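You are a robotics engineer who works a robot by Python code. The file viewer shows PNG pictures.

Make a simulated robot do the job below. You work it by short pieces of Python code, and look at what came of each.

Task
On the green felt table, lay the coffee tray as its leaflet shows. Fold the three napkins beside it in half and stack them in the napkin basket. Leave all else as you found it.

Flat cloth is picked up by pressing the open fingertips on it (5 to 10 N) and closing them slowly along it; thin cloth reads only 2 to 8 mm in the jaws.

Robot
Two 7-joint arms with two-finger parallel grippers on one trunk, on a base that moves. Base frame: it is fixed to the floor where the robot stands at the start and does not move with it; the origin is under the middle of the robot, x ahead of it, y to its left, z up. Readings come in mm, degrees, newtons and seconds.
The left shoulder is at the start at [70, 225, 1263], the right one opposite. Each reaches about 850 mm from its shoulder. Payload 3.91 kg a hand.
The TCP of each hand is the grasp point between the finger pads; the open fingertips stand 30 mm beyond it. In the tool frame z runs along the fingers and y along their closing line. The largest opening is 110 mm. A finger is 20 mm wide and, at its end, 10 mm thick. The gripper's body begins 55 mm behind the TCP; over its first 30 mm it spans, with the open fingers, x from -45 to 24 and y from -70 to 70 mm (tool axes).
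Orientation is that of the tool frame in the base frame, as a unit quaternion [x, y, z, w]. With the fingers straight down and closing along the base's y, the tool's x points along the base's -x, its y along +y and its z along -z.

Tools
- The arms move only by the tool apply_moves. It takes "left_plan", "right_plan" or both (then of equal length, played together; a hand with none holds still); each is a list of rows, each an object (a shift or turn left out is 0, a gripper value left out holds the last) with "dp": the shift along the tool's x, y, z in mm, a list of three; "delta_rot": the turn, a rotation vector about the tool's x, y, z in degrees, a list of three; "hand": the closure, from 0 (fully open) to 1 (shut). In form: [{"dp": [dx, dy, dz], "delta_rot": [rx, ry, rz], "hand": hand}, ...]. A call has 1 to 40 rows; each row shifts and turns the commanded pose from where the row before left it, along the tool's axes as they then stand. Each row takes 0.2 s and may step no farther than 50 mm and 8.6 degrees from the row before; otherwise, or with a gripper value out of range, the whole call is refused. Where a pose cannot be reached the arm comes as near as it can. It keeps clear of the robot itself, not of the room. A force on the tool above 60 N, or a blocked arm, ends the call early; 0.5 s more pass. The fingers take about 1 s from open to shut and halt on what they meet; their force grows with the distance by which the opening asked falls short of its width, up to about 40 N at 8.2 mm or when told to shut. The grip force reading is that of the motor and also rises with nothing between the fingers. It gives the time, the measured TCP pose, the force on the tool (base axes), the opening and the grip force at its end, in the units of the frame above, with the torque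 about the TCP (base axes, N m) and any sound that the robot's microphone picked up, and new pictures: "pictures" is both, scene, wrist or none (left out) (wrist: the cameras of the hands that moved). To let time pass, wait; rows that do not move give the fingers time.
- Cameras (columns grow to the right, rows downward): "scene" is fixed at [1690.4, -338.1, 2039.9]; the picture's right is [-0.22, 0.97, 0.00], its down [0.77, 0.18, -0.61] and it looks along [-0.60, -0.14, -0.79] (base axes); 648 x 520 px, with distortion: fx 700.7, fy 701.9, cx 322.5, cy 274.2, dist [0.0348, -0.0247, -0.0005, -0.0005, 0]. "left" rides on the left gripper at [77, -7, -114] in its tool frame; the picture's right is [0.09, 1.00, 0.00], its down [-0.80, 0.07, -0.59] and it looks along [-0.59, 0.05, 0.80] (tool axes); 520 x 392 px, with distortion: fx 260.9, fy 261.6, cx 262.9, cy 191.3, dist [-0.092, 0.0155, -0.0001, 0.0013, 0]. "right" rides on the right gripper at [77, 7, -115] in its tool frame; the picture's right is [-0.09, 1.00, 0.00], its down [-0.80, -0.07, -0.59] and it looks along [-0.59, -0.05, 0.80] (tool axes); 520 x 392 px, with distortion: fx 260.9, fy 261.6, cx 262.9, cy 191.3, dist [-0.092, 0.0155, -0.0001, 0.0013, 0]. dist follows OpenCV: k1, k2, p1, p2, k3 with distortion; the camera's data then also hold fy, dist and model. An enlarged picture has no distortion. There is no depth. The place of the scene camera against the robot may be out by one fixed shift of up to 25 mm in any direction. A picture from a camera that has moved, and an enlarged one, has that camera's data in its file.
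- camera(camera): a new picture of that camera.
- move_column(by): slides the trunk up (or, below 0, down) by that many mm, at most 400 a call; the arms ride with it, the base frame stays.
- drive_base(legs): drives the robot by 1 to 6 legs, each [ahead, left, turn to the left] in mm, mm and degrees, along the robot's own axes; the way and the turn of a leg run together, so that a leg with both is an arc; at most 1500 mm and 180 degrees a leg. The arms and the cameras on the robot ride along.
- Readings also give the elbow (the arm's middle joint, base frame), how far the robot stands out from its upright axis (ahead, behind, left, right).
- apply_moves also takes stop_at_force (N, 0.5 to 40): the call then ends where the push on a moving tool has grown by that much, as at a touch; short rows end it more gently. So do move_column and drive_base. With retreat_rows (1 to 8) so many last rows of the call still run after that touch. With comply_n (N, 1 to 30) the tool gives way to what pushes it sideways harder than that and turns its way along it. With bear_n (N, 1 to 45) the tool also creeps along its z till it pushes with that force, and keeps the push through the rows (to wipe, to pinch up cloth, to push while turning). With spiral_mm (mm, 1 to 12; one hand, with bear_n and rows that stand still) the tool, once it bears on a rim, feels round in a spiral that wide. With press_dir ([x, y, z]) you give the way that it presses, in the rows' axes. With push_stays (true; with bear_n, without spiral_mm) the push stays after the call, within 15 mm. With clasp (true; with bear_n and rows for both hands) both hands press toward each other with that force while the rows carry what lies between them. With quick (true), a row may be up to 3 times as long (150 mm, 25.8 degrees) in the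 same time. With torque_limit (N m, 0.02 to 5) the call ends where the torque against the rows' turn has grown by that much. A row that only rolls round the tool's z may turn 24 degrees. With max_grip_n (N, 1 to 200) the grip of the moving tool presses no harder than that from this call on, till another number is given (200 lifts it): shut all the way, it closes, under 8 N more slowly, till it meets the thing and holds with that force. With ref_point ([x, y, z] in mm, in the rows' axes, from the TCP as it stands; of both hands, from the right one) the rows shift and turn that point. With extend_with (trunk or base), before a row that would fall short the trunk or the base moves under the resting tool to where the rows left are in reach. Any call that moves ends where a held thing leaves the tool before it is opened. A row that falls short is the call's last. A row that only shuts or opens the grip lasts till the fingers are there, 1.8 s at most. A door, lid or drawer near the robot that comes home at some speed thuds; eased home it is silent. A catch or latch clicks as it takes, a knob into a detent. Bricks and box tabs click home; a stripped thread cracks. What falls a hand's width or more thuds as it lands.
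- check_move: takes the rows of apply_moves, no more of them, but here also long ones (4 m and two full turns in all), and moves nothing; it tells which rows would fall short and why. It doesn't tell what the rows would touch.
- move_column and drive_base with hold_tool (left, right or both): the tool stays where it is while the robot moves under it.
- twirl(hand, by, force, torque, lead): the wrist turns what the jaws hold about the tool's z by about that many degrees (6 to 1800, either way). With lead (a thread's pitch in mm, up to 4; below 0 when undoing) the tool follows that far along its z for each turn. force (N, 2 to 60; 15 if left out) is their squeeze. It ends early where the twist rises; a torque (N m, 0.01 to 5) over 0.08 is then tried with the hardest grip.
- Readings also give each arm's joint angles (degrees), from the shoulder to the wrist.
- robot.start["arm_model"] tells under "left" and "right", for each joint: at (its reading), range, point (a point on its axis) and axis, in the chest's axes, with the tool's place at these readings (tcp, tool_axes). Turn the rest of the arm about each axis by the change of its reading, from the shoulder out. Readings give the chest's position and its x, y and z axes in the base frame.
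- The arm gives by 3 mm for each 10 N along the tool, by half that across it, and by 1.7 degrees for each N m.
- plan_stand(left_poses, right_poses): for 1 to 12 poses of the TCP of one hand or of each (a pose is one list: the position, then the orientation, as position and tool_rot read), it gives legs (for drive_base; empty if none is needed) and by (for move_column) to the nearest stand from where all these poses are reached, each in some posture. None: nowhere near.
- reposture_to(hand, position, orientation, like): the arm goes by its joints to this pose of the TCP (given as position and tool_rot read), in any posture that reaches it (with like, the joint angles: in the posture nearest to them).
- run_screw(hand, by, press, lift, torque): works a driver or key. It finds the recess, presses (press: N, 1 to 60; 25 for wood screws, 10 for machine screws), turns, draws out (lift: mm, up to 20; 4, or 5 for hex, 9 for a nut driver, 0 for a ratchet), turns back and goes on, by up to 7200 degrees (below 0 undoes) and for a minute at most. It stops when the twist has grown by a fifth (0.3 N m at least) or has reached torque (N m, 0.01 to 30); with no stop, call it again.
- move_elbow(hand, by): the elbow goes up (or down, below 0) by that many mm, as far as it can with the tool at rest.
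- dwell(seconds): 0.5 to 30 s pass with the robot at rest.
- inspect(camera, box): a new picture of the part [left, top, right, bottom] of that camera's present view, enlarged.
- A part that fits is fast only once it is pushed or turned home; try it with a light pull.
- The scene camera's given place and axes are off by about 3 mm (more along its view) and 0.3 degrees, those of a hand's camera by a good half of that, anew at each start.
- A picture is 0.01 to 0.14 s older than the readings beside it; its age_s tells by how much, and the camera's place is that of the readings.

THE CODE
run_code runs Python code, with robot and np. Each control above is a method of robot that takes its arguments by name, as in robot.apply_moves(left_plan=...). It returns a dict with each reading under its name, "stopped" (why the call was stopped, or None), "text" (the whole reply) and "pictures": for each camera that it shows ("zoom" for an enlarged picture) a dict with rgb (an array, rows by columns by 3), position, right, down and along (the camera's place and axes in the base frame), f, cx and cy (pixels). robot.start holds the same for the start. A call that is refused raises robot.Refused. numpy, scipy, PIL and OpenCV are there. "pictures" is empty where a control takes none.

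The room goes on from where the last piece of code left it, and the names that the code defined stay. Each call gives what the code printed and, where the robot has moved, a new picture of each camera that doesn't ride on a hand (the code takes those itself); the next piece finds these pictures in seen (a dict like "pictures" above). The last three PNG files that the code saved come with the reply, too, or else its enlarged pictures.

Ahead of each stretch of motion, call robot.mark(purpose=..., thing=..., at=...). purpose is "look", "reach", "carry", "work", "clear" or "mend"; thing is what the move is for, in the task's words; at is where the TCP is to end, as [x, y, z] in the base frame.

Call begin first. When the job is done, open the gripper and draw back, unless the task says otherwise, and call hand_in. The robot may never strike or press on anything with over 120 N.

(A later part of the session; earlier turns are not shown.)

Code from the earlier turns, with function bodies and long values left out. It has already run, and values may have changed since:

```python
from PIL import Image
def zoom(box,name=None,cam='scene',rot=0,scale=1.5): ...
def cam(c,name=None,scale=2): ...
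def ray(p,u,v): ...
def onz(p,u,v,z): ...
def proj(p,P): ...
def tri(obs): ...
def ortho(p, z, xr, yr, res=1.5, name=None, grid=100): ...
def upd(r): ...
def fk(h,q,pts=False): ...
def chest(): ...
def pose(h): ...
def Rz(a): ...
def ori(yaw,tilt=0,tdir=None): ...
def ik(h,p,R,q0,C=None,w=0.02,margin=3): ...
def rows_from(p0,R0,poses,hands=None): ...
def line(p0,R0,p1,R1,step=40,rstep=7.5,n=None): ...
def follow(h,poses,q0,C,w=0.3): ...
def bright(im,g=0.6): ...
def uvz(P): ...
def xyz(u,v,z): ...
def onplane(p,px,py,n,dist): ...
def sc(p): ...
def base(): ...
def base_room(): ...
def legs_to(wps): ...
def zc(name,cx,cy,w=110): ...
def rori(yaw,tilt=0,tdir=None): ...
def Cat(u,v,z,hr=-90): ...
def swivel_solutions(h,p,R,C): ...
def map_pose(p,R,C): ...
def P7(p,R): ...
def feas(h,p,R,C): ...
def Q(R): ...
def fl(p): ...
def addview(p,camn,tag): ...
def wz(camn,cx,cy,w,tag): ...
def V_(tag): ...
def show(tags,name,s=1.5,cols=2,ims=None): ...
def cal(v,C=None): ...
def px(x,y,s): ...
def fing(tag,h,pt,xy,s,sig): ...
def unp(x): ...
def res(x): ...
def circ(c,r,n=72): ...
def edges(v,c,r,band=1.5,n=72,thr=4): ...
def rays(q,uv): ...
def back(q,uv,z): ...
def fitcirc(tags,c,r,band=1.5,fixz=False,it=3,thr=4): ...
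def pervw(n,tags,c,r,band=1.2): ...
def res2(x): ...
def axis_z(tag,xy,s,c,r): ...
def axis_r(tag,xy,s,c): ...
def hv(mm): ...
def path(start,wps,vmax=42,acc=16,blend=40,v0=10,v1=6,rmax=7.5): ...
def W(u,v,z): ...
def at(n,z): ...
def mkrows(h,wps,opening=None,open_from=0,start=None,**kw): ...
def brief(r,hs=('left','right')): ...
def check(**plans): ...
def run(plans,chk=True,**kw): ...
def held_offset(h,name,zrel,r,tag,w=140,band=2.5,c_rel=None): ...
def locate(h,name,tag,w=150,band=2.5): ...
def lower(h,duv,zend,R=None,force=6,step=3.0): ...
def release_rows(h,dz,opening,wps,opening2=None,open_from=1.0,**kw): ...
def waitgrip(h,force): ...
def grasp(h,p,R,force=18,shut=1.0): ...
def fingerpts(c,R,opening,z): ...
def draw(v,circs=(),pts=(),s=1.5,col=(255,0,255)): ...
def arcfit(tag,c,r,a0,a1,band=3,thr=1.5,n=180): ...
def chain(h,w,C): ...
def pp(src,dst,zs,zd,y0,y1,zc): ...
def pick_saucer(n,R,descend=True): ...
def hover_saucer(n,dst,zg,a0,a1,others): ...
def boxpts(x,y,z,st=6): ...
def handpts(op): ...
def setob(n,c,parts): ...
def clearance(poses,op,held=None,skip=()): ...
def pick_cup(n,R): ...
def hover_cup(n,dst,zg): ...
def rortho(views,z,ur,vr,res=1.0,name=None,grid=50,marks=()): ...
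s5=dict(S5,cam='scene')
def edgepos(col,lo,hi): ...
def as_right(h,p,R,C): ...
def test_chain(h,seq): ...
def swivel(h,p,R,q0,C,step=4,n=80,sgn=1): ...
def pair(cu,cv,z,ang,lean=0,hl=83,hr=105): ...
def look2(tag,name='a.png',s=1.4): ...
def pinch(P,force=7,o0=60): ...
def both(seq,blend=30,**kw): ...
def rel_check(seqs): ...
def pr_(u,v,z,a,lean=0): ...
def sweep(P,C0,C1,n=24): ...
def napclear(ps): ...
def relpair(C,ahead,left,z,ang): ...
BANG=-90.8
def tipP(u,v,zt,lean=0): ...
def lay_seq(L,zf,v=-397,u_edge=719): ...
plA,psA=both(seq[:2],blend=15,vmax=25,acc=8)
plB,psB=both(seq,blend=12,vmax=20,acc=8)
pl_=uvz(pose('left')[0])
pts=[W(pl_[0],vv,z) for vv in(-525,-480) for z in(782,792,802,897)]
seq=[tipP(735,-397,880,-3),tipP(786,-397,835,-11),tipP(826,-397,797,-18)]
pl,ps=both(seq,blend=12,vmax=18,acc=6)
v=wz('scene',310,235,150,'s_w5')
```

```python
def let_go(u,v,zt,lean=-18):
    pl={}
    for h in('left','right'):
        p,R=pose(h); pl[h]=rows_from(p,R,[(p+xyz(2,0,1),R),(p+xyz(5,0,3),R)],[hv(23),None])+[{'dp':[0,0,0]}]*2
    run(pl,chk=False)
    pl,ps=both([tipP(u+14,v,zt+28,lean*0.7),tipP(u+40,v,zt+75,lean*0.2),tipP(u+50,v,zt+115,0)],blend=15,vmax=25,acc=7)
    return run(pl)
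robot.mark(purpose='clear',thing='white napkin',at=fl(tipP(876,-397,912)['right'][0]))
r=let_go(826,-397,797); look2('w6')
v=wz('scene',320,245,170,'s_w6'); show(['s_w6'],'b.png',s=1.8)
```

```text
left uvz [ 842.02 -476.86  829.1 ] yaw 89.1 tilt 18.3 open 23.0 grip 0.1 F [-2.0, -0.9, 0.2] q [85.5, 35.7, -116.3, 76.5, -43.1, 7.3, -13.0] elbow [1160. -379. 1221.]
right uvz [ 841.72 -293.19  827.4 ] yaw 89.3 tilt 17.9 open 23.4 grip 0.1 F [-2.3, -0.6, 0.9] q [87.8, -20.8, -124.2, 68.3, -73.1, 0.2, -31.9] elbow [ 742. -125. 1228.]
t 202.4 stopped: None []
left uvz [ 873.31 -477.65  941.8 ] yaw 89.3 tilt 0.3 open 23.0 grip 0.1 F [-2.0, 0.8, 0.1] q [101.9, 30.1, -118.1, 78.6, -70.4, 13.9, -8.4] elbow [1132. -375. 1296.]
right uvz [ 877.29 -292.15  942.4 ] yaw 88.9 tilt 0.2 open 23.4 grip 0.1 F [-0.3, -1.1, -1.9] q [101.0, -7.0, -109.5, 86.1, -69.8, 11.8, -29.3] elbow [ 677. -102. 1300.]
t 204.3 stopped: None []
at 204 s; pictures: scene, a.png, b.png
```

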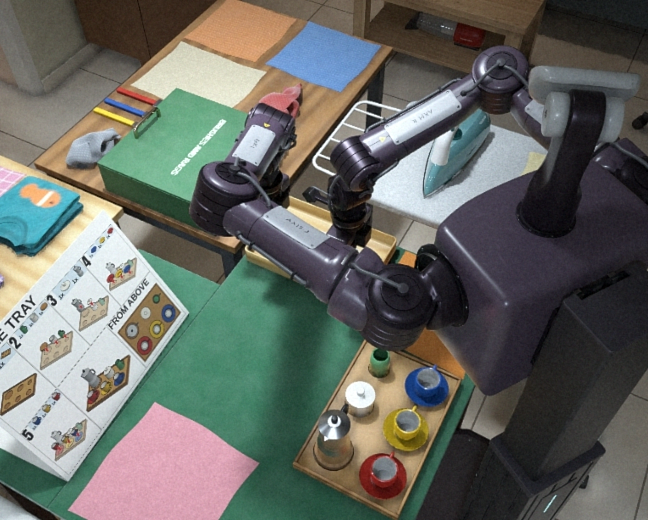

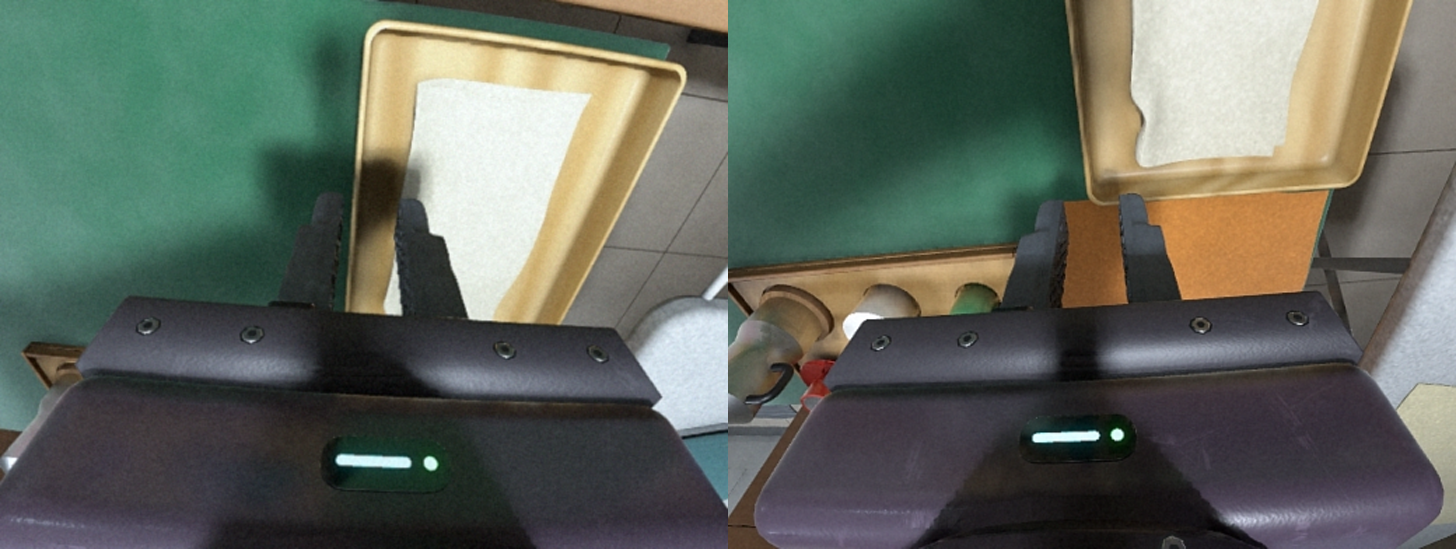

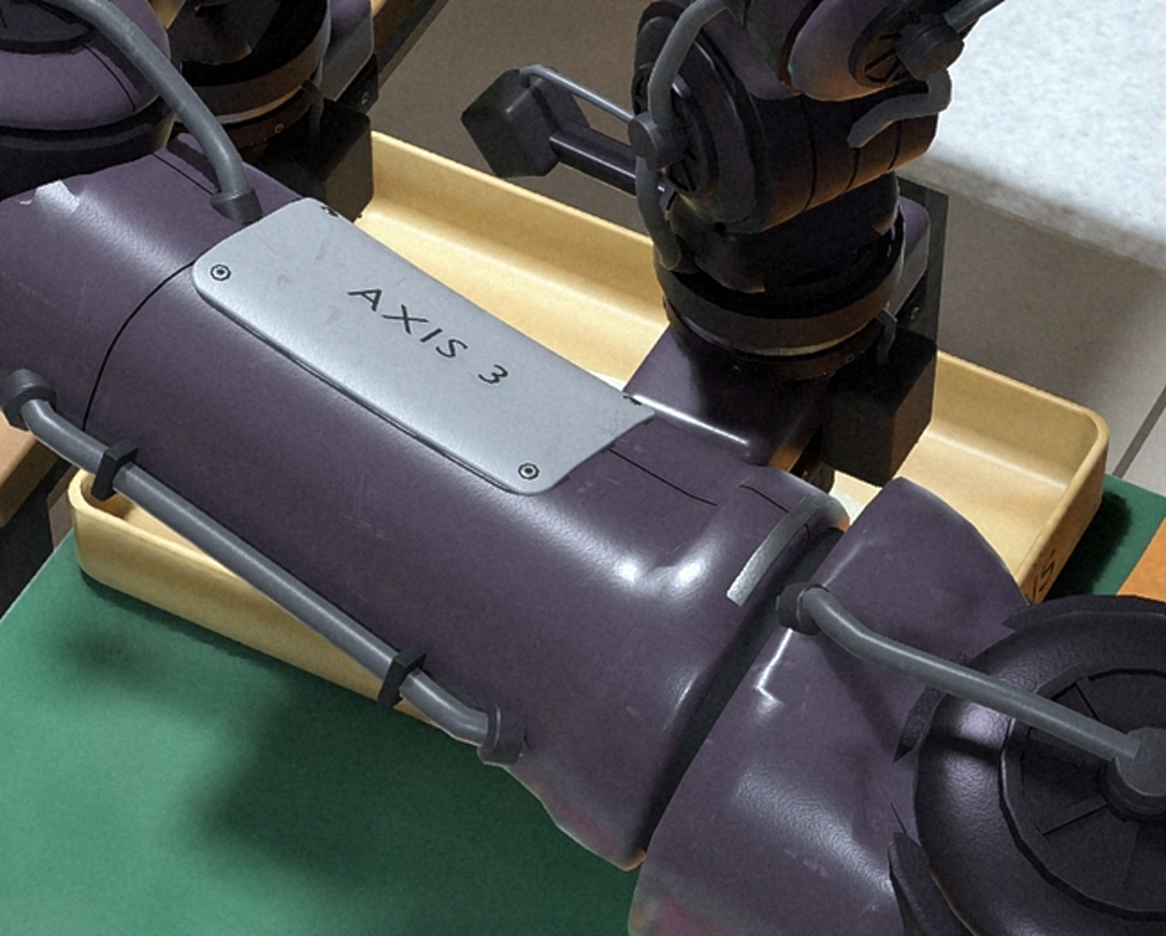

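```python
i1=rortho([V_('w6l')],785,(660,900),(-570,-230),0.5); i2=rortho([V_('w6r')],785,(660,900),(-570,-230),0.5)
show(None,'a.png',s=1,ims=[i1,i2])
wz('right',335,75,170,'w6rz'); wz('left',355,95,170,'w6lz'); show(['w6lz','w6rz'],'b.png',s=1.5)
```

```text
at 204 s; pictures: a.png, b.png
```

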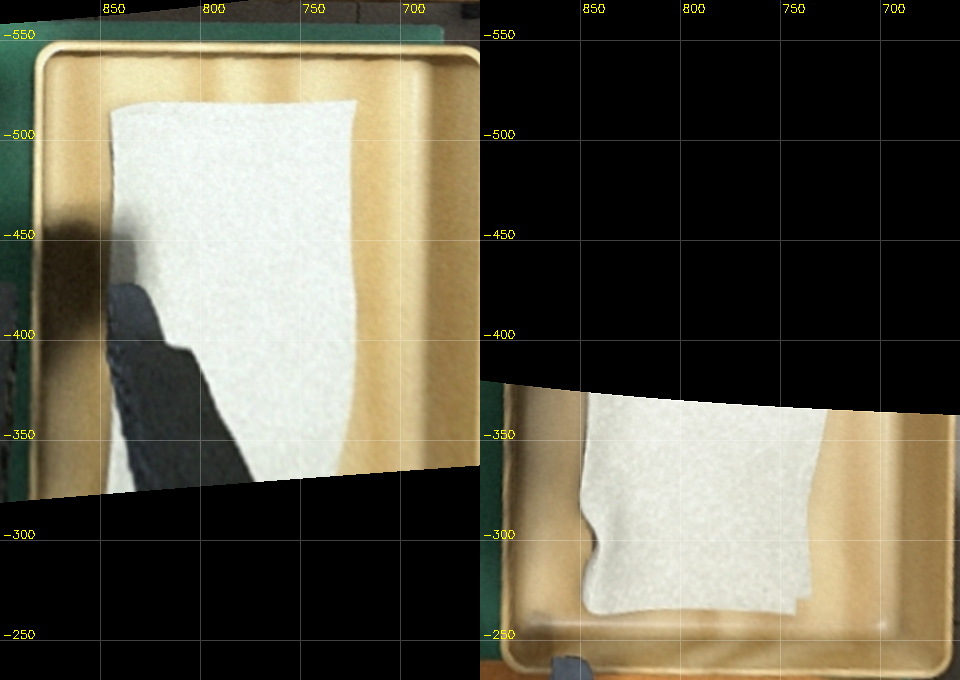

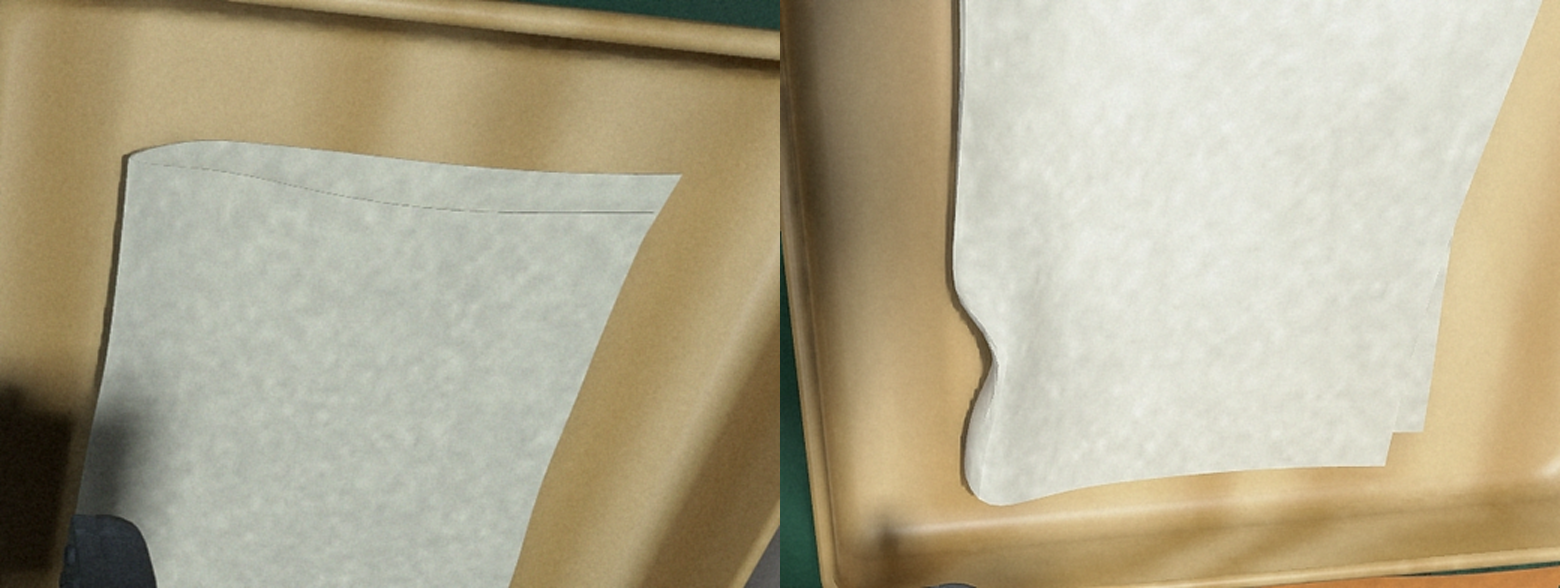

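```python
so=[s5]+[V_('s_'+k) for k in('orA','orB','orC')]
im=rortho(so,779,(650,970),(-260,50),0.5,None,grid=0).astype(float); m=(im[...,0]-im[...,2]>95)&(im[...,0]-im[...,1]>45)
from scipy.ndimage import label, binary_opening
lb,n=label(binary_opening(m,iterations=3)); m=lb==lb[300,300]
for v_ in (-220,-190,-150,-100,-50,-20,0,8):
    r_=int((v_+260)/0.5); c=np.where(m[r_])[0]; print(v_,970-0.5*c.min(),970-0.5*c.max(),'mid',970-0.25*(c.min()+c.max()))
def opair(z,hl=83,hr=100): return pair(812.5,-108,z,-93.6,0,hl,hr)
pl,ps=both([pair(840,-250,935,-92,0,82,102),opair(880),opair(815)],blend=40); print(len(pl['left']),check(**pl),clearance(ps['right'],60),clearance(ps['left'],60))
seq=[opair(880),opair(810),opair(950),pr_(760,-300,960,-91),tipP(714,-397,925),tipP(712,-397,900)]
print(check(**{h:rows_from(*pose(h),[P[h] for P in seq]) for h in('left','right')}))
```

```text
-220 929.5 683.5 mid 806.5
-190 926.5 684.0 mid 805.25
-150 931.0 682.5 mid 806.75
-100 937.0 684.0 mid 810.5
-50 939.5 692.0 mid 815.75
-20 941.0 696.0 mid 818.5
0 943.5 697.0 mid 820.25
8 943.0 697.0 mid 820.0
11 every row is in reach {} {}
right hand would fall short: row 3 (row 3: joint 4, 5 at its end (1 is at the shoulder); short by 41.0 mm and 0.0 degrees; another posture of the arm reaches the last pose; with extend_with the robot looks for a place from which the rows are in reach)
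at 204 s; pictures: scene
```

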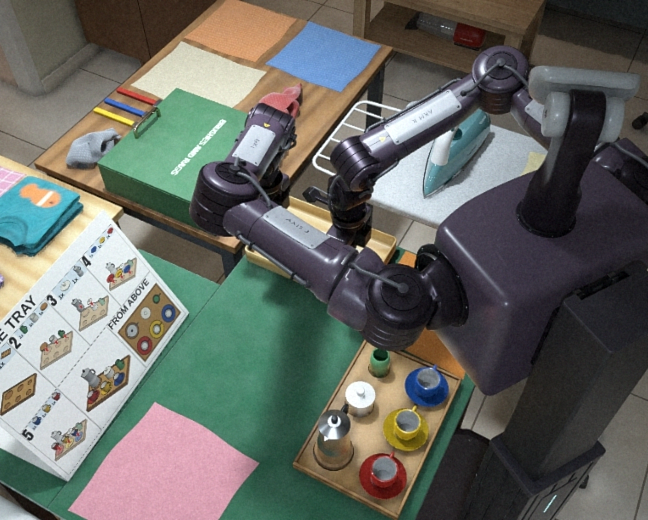

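```python
def opair(z,hl=83,hr=103): return pair(812.2,-106,z,-94.0,0,hl,hr)
PO=opair(815); print([uvz(PO[h][0]) for h in PO])
pl,ps=both([pair(835,-230,925,-92,0,82,103),opair(875),PO],blend=40,acc=12)
for h in pl: pl[h][0]['hand']=hv(44)
robot.mark(purpose='reach',thing='orange napkin',at=fl(PO['right'][0]))
r=run(pl)
for h in PO: print(h,uvz(pose(h)[0]-PO[h][0]))
look2('o0'); v=wz('scene',320,245,170,'s_o0'); show(['s_o0'],'b.png',s=1.8)
```

```text
[array([ 806.41, -188.8 ,  815.  ]), array([819.38,  -3.25, 815.  ])]
left uvz [ 807.01 -188.55  815.4 ] yaw 86.2 tilt 0.2 open 43.9 grip 0.0 F [-1.2, 0.0, 0.3] q [83.7, 6.8, -116.1, 96.9, -64.1, -9.5, 29.5] elbow [1017. -336. 1207.]
right uvz [818.59  -4.07 815.2 ] yaw 86.3 tilt 0.4 open 44.3 grip 0.1 F [-1.3, 0.7, 0.1] q [81.7, 23.1, -128.7, 131.8, -61.2, -33.3, -17.4] elbow [ 553.   -2. 1196.]
t 207.6 stopped: None []
left [0.6  0.25 0.4 ]
right [-0.79 -0.82  0.2 ]
at 208 s; pictures: scene, a.png, b.png
```

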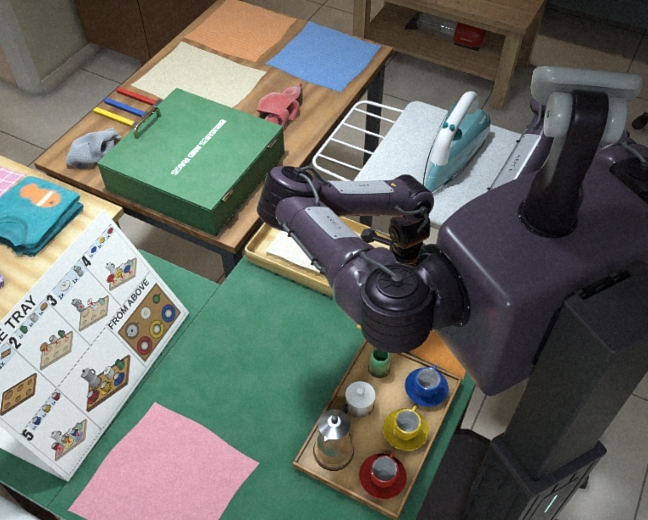

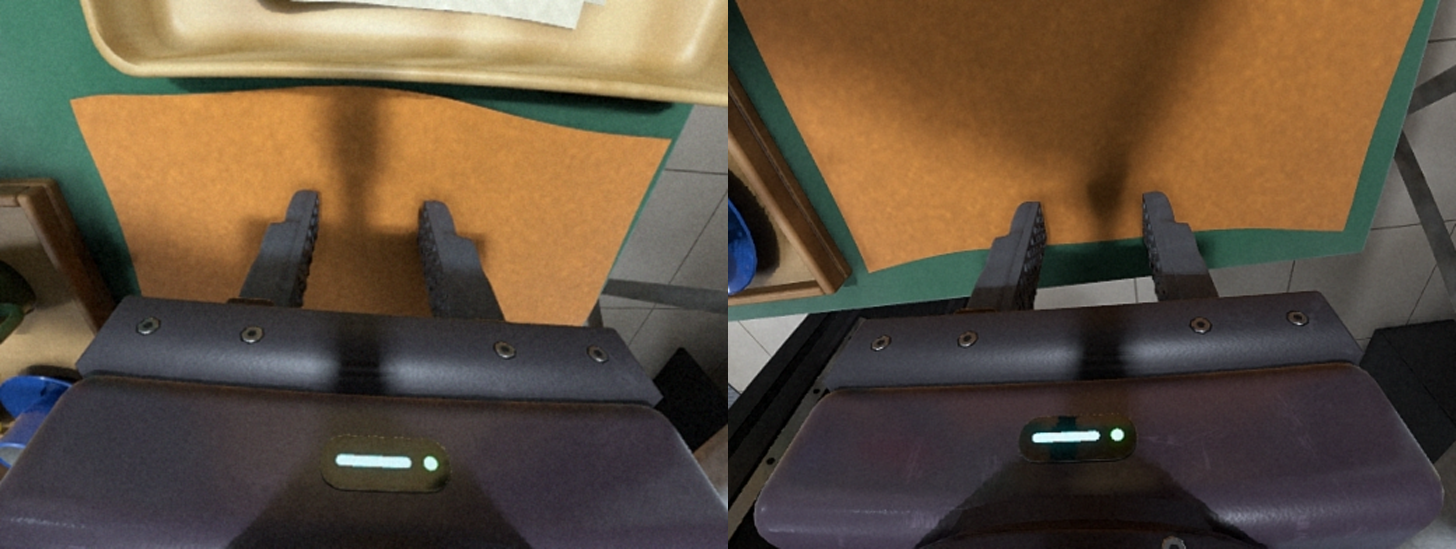

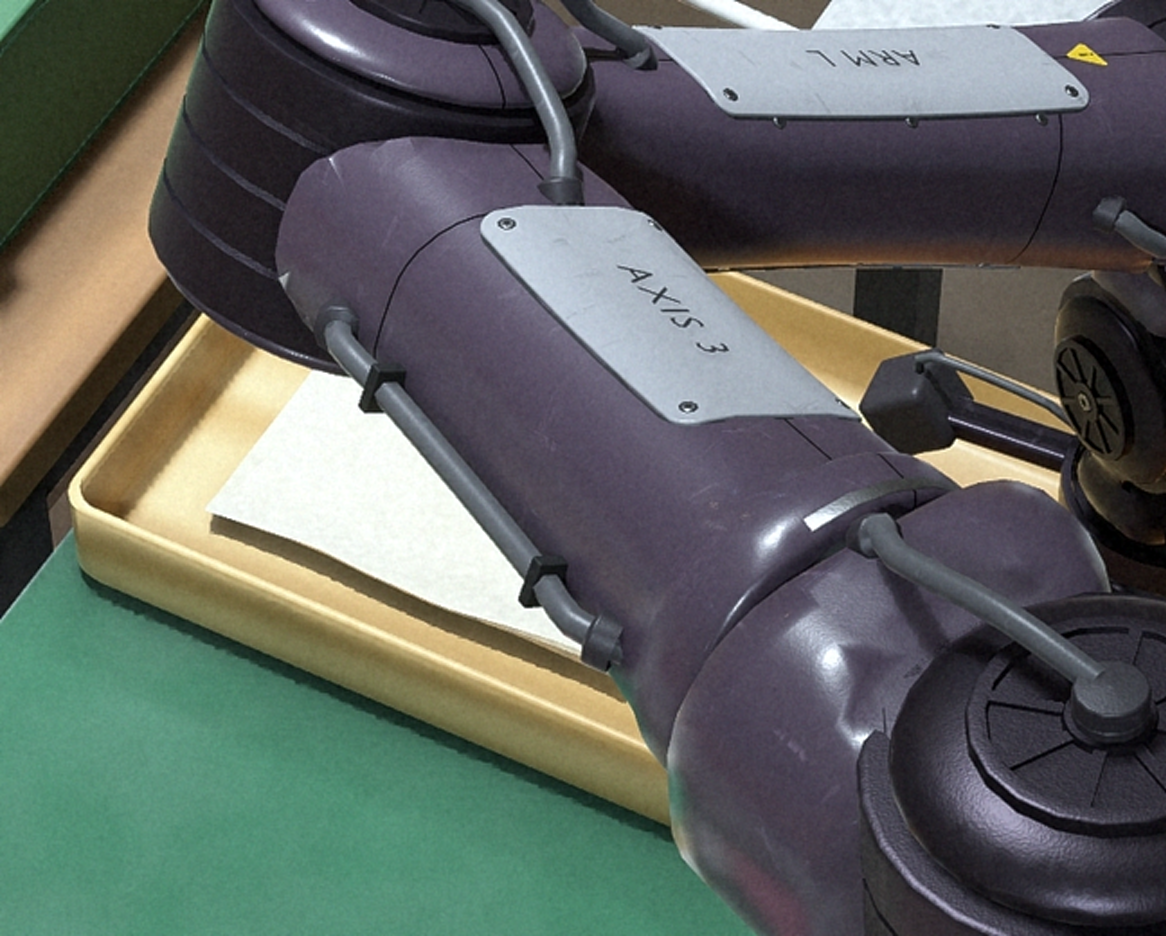

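```python
def pinch(P,force=7,o0=44):
    plans={}
    for h in P:
        p,R=pose(h); rows=rows_from(p,R,[(np.r_[P[h][0][:2],811.5],P[h][1])])+[{'dp':[0,0,0]}]*2
        rows+=[{'hand':hv(o)} for o in np.linspace(o0,15,6)[1:]]+[{'hand':1.0},{'dp':[0,0,0]},{'dp':[0,0,0]}]
        plans[h]=rows
    return run(plans,chk=False,bear_n=force,max_grip_n=200)
robot.mark(purpose='work',thing='orange napkin',at=fl(np.r_[PO['right'][0][:2],811]))
r=pinch(PO); look2('o1')
wz('left',268,110,120,'o1lz'); wz('right',255,120,160,'o1rz'); show(['o1lz','o1rz'],'b.png',s=1.4)
```

```text
left uvz [ 805.12 -188.83  811.2 ] yaw 85.8 tilt 0.2 open 1.8 grip 39.8 F [-2.3, 1.6, 6.2] q [83.2, 6.8, -116.3, 96.1, -63.4, -9.7, 28.3] elbow [1017. -336. 1204.]
right uvz [819.1   -3.22 811.2 ] yaw 86.1 tilt 0.2 open 1.8 grip 40.0 F [-2.4, 0.0, 9.0] q [81.0, 23.3, -128.8, 131.0, -60.7, -33.2, -18.1] elbow [ 553.   -1. 1193.]
t 213.1 stopped: None []
at 213 s; pictures: scene, a.png, b.png
```

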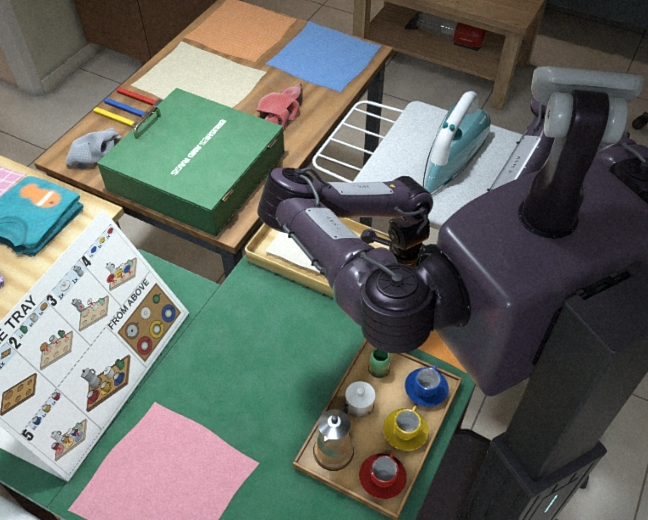

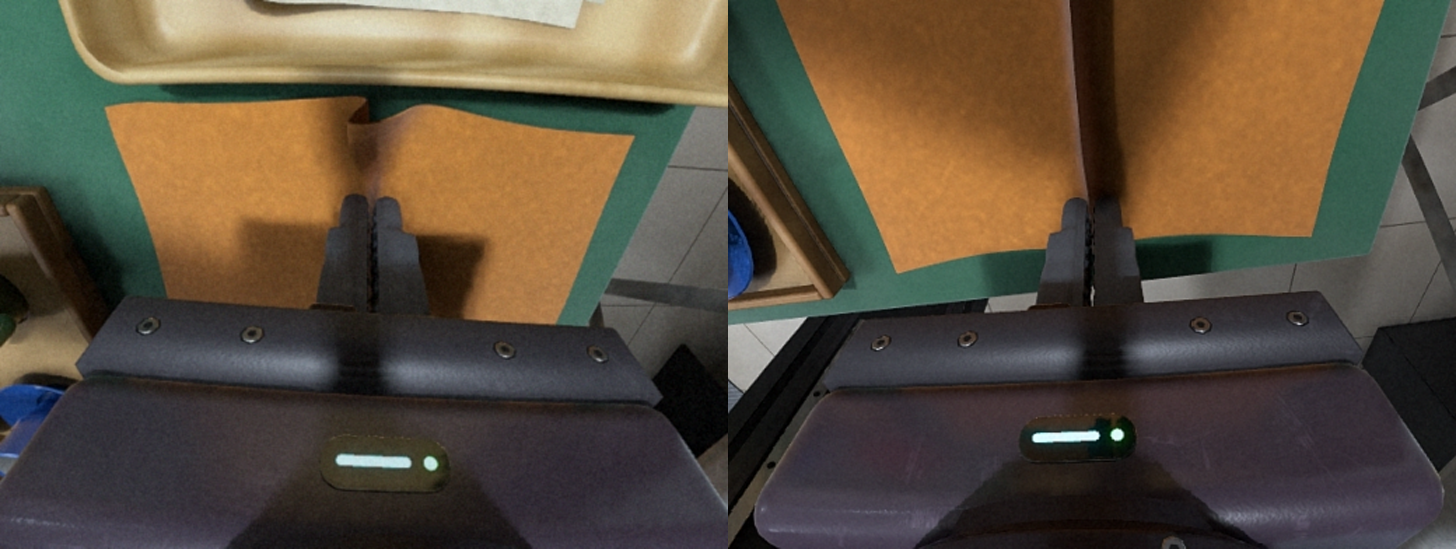

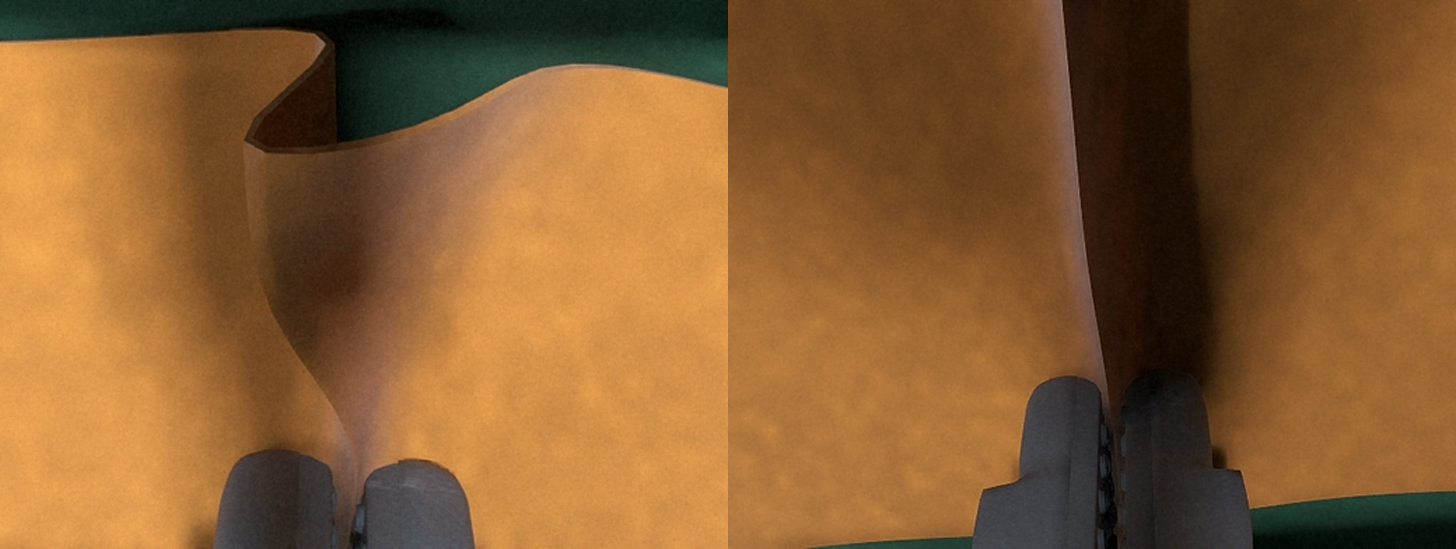

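```python
for tag,h,pts in (('o1l','left',[(106,106),(634,136)]),('o1r','right',[(898-728,273),(1311-728,236)])):
    p,R=pose(h); print(h,[round(float((onz(cal(V_(tag)),*px(a_,b_,1.4),780)-p)@R[:,1]),1) for a_,b_ in pts])
HL,HR=81.5,102.5
pl,ps=both([pair(812,-107,850,-94,0,HL,HR),pair(811,-110,898,-94,0,HL,HR)],vmax=25,acc=8)
robot.mark(purpose='work',thing='orange napkin',at=fl(pair(811,-110,975,-94,0,HL,HR)['right'][0]))
r=run(pl)
r=upd(robot.move_column(by=75)); brief(r)
look2('o2'); wz('left',268,95,130,'o2lz'); wz('right',255,80,200,'o2rz'); show(['o2lz','o2rz'],'b.png',s=1.4)
pl,ps=both([tipP(770,-280,960),tipP(713,-397,977)],blend=60,vmax=32,acc=8); print(len(pl['left']),check(**pl))
```

```text
left [-106.3, 102.2]
right [-106.9, 103.3]
left uvz [ 806.91 -191.36  895.6 ] yaw 85.8 tilt 0.2 open 1.8 grip 40.0 F [-3.3, 0.1, 2.4] q [91.3, 10.4, -108.1, 105.2, -72.3, -3.5, 33.7] elbow [1031. -348. 1249.]
right uvz [817.9   -7.76 895.8 ] yaw 86.1 tilt 0.1 open 1.8 grip 40.1 F [-0.9, -0.6, -1.2] q [91.9, 24.6, -118.0, 143.3, -71.6, -20.5, -4.9] elbow [ 547.   -2. 1249.]
t 214.6 stopped: None []
left uvz [ 806.51 -191.78  969.4 ] yaw 85.8 tilt 0.2 open 1.8 grip 40.0 F [-1.1, -0.1, 1.7] q [91.4, 10.1, -109.0, 104.9, -71.4, -3.5, 33.7] elbow [1029. -347. 1327.]
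right uvz [817.9   -8.17 969.9 ] yaw 85.9 tilt 0.3 open 1.8 grip 40.1 F [0.1, -0.3, 0.4] q [91.8, 24.1, -118.9, 142.8, -70.7, -21.0, -5.3] elbow [ 548.   -4. 1326.]
t 216.3 stopped: None []
12 every row is in reach
at 216 s; pictures: scene, a.png, b.png
```

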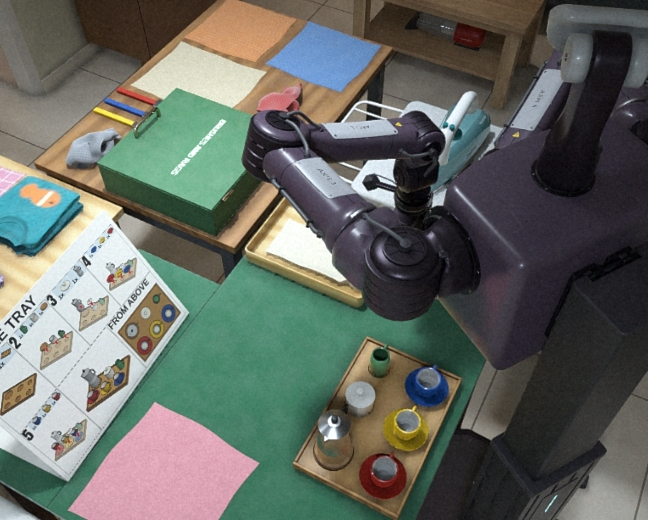

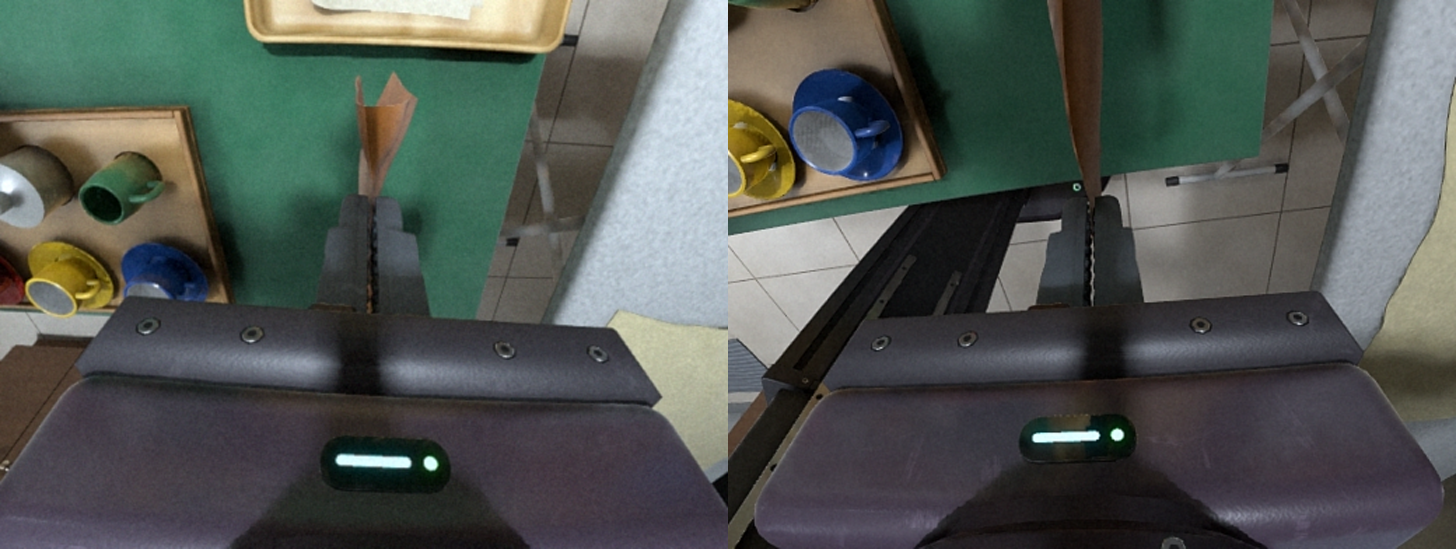

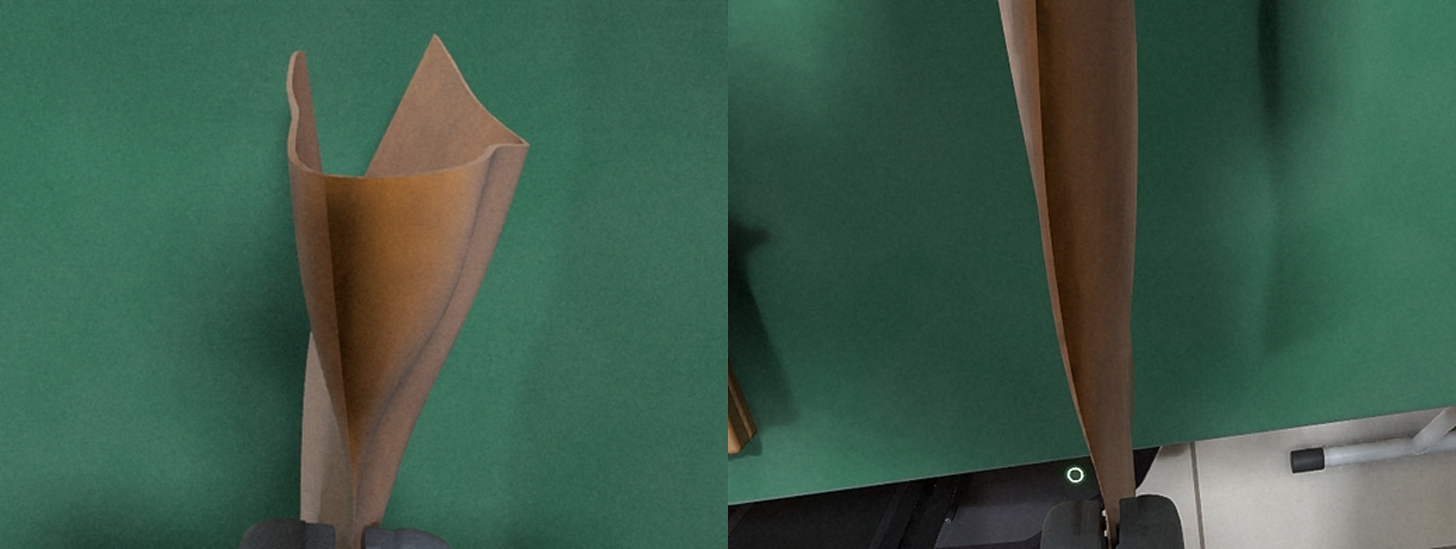

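```python
pl,ps=both([tipP(770,-280,960),tipP(714,-397,975)],blend=60,vmax=30,acc=7)
robot.mark(purpose='carry',thing='orange napkin',at=fl(tipP(826,-397,803,-18)['right'][0]))
r=run(pl)
r=upd(robot.move_column(by=-75)); brief(r)
look2('o3'); v=wz('scene',315,205,90,'s_o3'); pl_=uvz(pose('left')[0])
Image.fromarray(draw(v,[],[W(pl_[0],vv,z) for vv in(-525,-480) for z in(782,792,802)],s=1.6)).save('b.png')
```

```text
left uvz [ 711.21 -479.5  1006.7 ] yaw 89.4 tilt 0.4 open 1.8 grip 39.9 F [-0.5, 1.8, 1.5] q [90.5, -12.5, -135.8, 20.8, -69.9, 42.0, -15.7] elbow [ 940. -277. 1313.]
right uvz [ 714.8  -293.27 1005.7 ] yaw 89.2 tilt 0.3 open 1.8 grip 40.4 F [-1.9, -1.2, 0.1] q [99.0, 12.6, -112.5, 85.3, -70.2, 9.9, -50.2] elbow [ 590.  -48. 1364.]
t 220.1 stopped: None []
left uvz [ 711.67 -479.69  933.  ] yaw 89.4 tilt 0.4 open 1.8 grip 40.1 F [-1.1, 1.9, 0.9] q [90.4, -12.7, -135.9, 20.1, -70.3, 42.2, -16.2] elbow [ 940. -276. 1237.]
right uvz [ 714.58 -292.81  931.5 ] yaw 89.2 tilt 0.2 open 1.8 grip 39.9 F [-1.0, -0.4, 0.7] q [99.6, 12.5, -113.2, 85.6, -69.6, 10.4, -49.9] elbow [ 591.  -48. 1291.]
t 221.8 stopped: None []
at 222 s; pictures: scene, a.png, b.png
```

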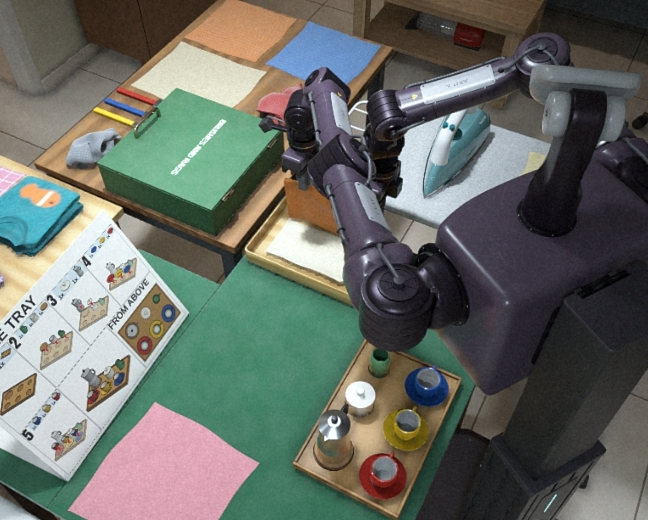

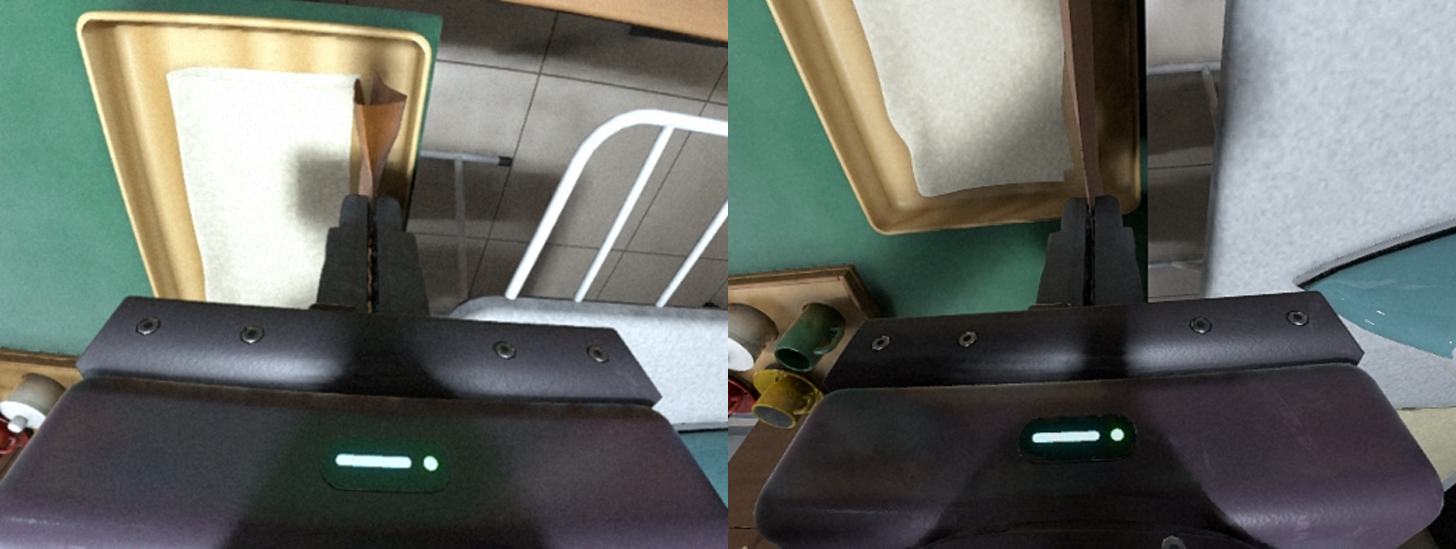

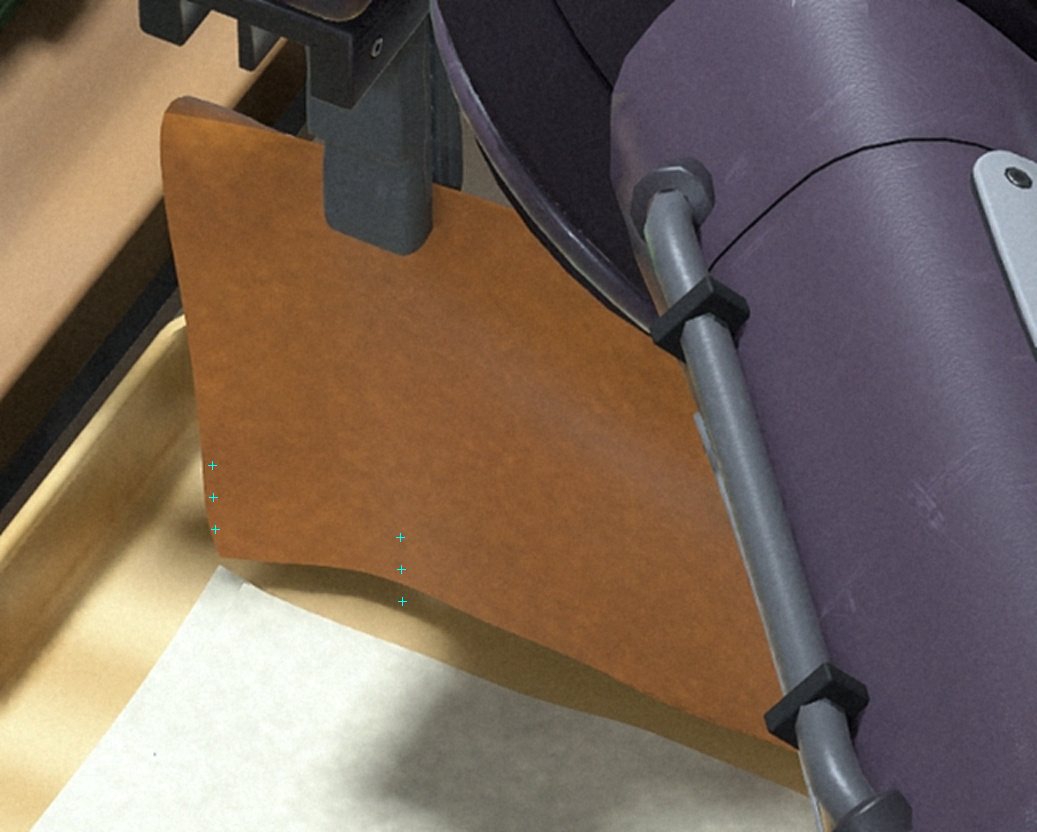

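```python
import inspect as _i
look2('o3b')
```

```text
at 222 s; pictures: a.png
```

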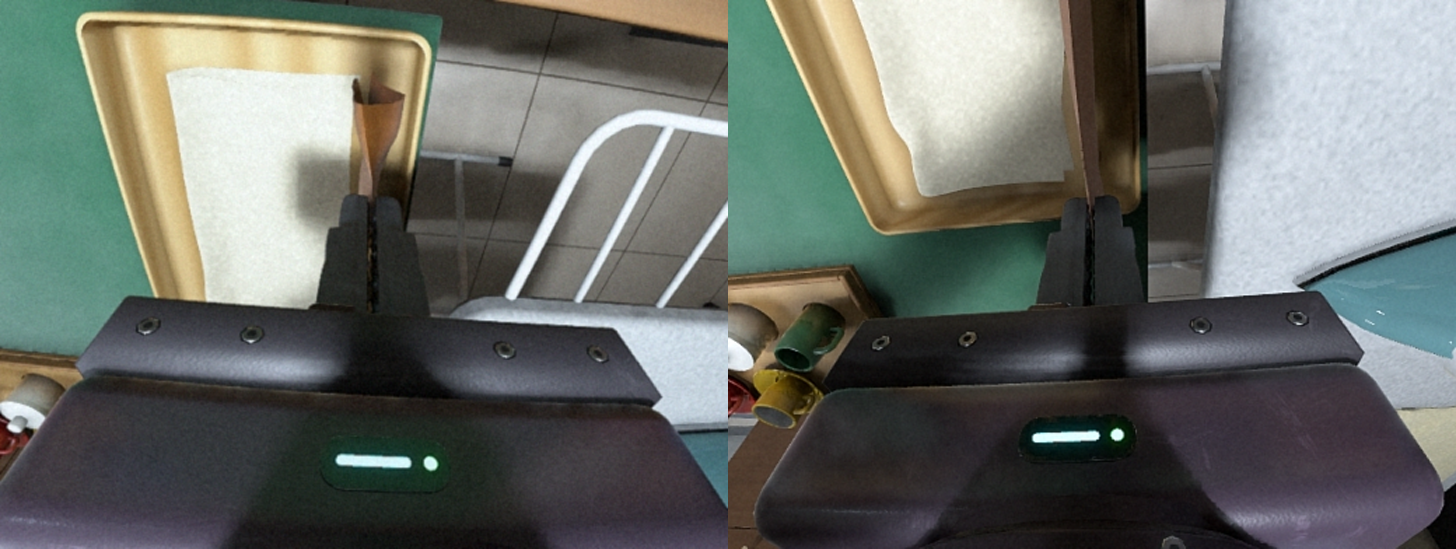

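```python
seq=[tipP(735,-397,888,-3),tipP(786,-397,841,-11),tipP(827,-397,803,-18)]
pl,ps=both(seq,blend=12,vmax=18,acc=6)
robot.mark(purpose='carry',thing='orange napkin',at=[float(x) for x in seq[-1]['left'][0]])
r=run(pl); look2('o4')
```

```text
left uvz [ 838.69 -476.79  831.1 ] yaw 89.2 tilt 18.0 open 1.8 grip 40.0 F [-3.3, -0.5, 2.1] q [83.6, 35.8, -112.5, 75.7, -45.8, 5.8, -14.6] elbow [1161. -378. 1214.]
right uvz [ 838.32 -295.21  830.  ] yaw 89.4 tilt 18.0 open 1.8 grip 39.6 F [-1.1, -0.8, 0.0] q [86.6, -19.7, -122.0, 67.3, -75.2, -1.7, -33.9] elbow [ 737. -123. 1222.]
t 225.1 stopped: None []
at 225 s; pictures: scene, a.png
```

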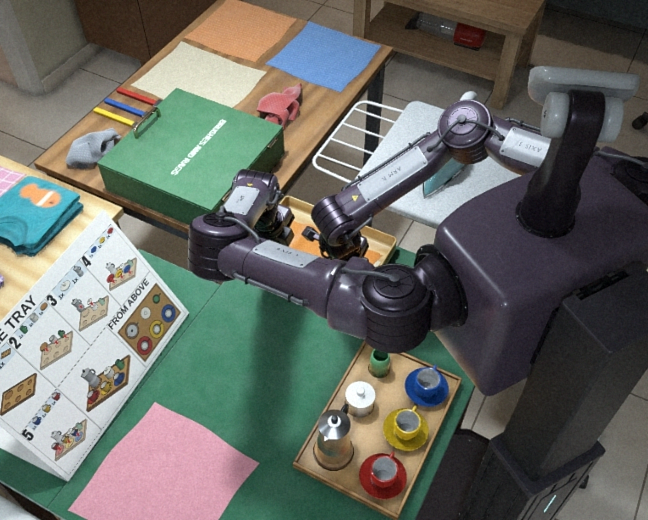

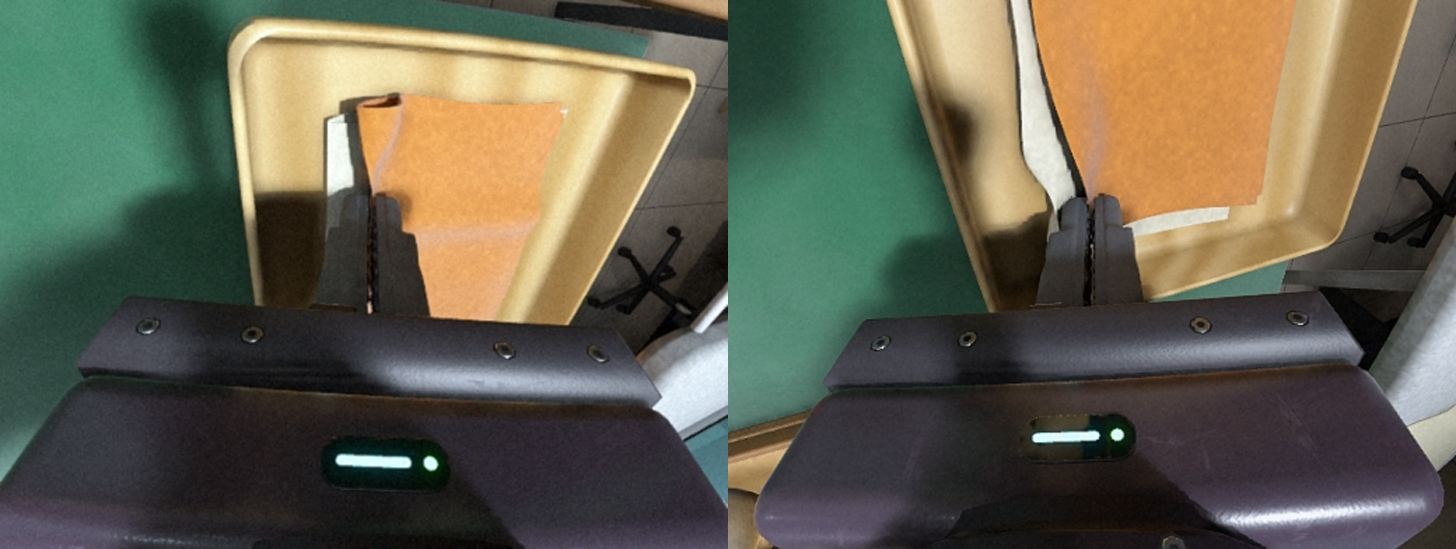

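```python
robot.mark(purpose='clear',thing='orange napkin',at=[float(x) for x in tipP(877,-397,918,0)['left'][0]])
r=let_go(827,-397,803); look2('o5')
```

```text
left uvz [ 843.04 -477.22  833.4 ] yaw 89.2 tilt 18.0 open 22.7 grip 0.2 F [-2.3, 0.5, 2.0] q [83.9, 36.7, -112.4, 76.6, -46.1, 5.9, -14.8] elbow [1165. -378. 1215.]
right uvz [ 843.41 -295.33  832.7 ] yaw 89.0 tilt 18.0 open 23.0 grip 0.1 F [-2.2, -0.8, 0.2] q [86.6, -20.4, -121.5, 66.8, -75.9, -1.3, -33.3] elbow [ 741. -124. 1223.]
t 226.2 stopped: None []
left uvz [ 876.   -477.27  948.7 ] yaw 89.3 tilt 0.4 open 22.7 grip 0.1 F [-0.9, 0.1, 1.0] q [100.5, 31.8, -114.0, 79.1, -73.3, 11.7, -9.6] elbow [1140. -377. 1290.]
right uvz [ 878.69 -294.37  948.  ] yaw 89.5 tilt 0.4 open 23.0 grip 0.1 F [-0.2, 0.7, -0.3] q [102.3, -7.9, -109.9, 85.6, -69.7, 13.3, -29.6] elbow [ 681. -103. 1306.]
t 228.0 stopped: None []
at 228 s; pictures: scene, a.png
```

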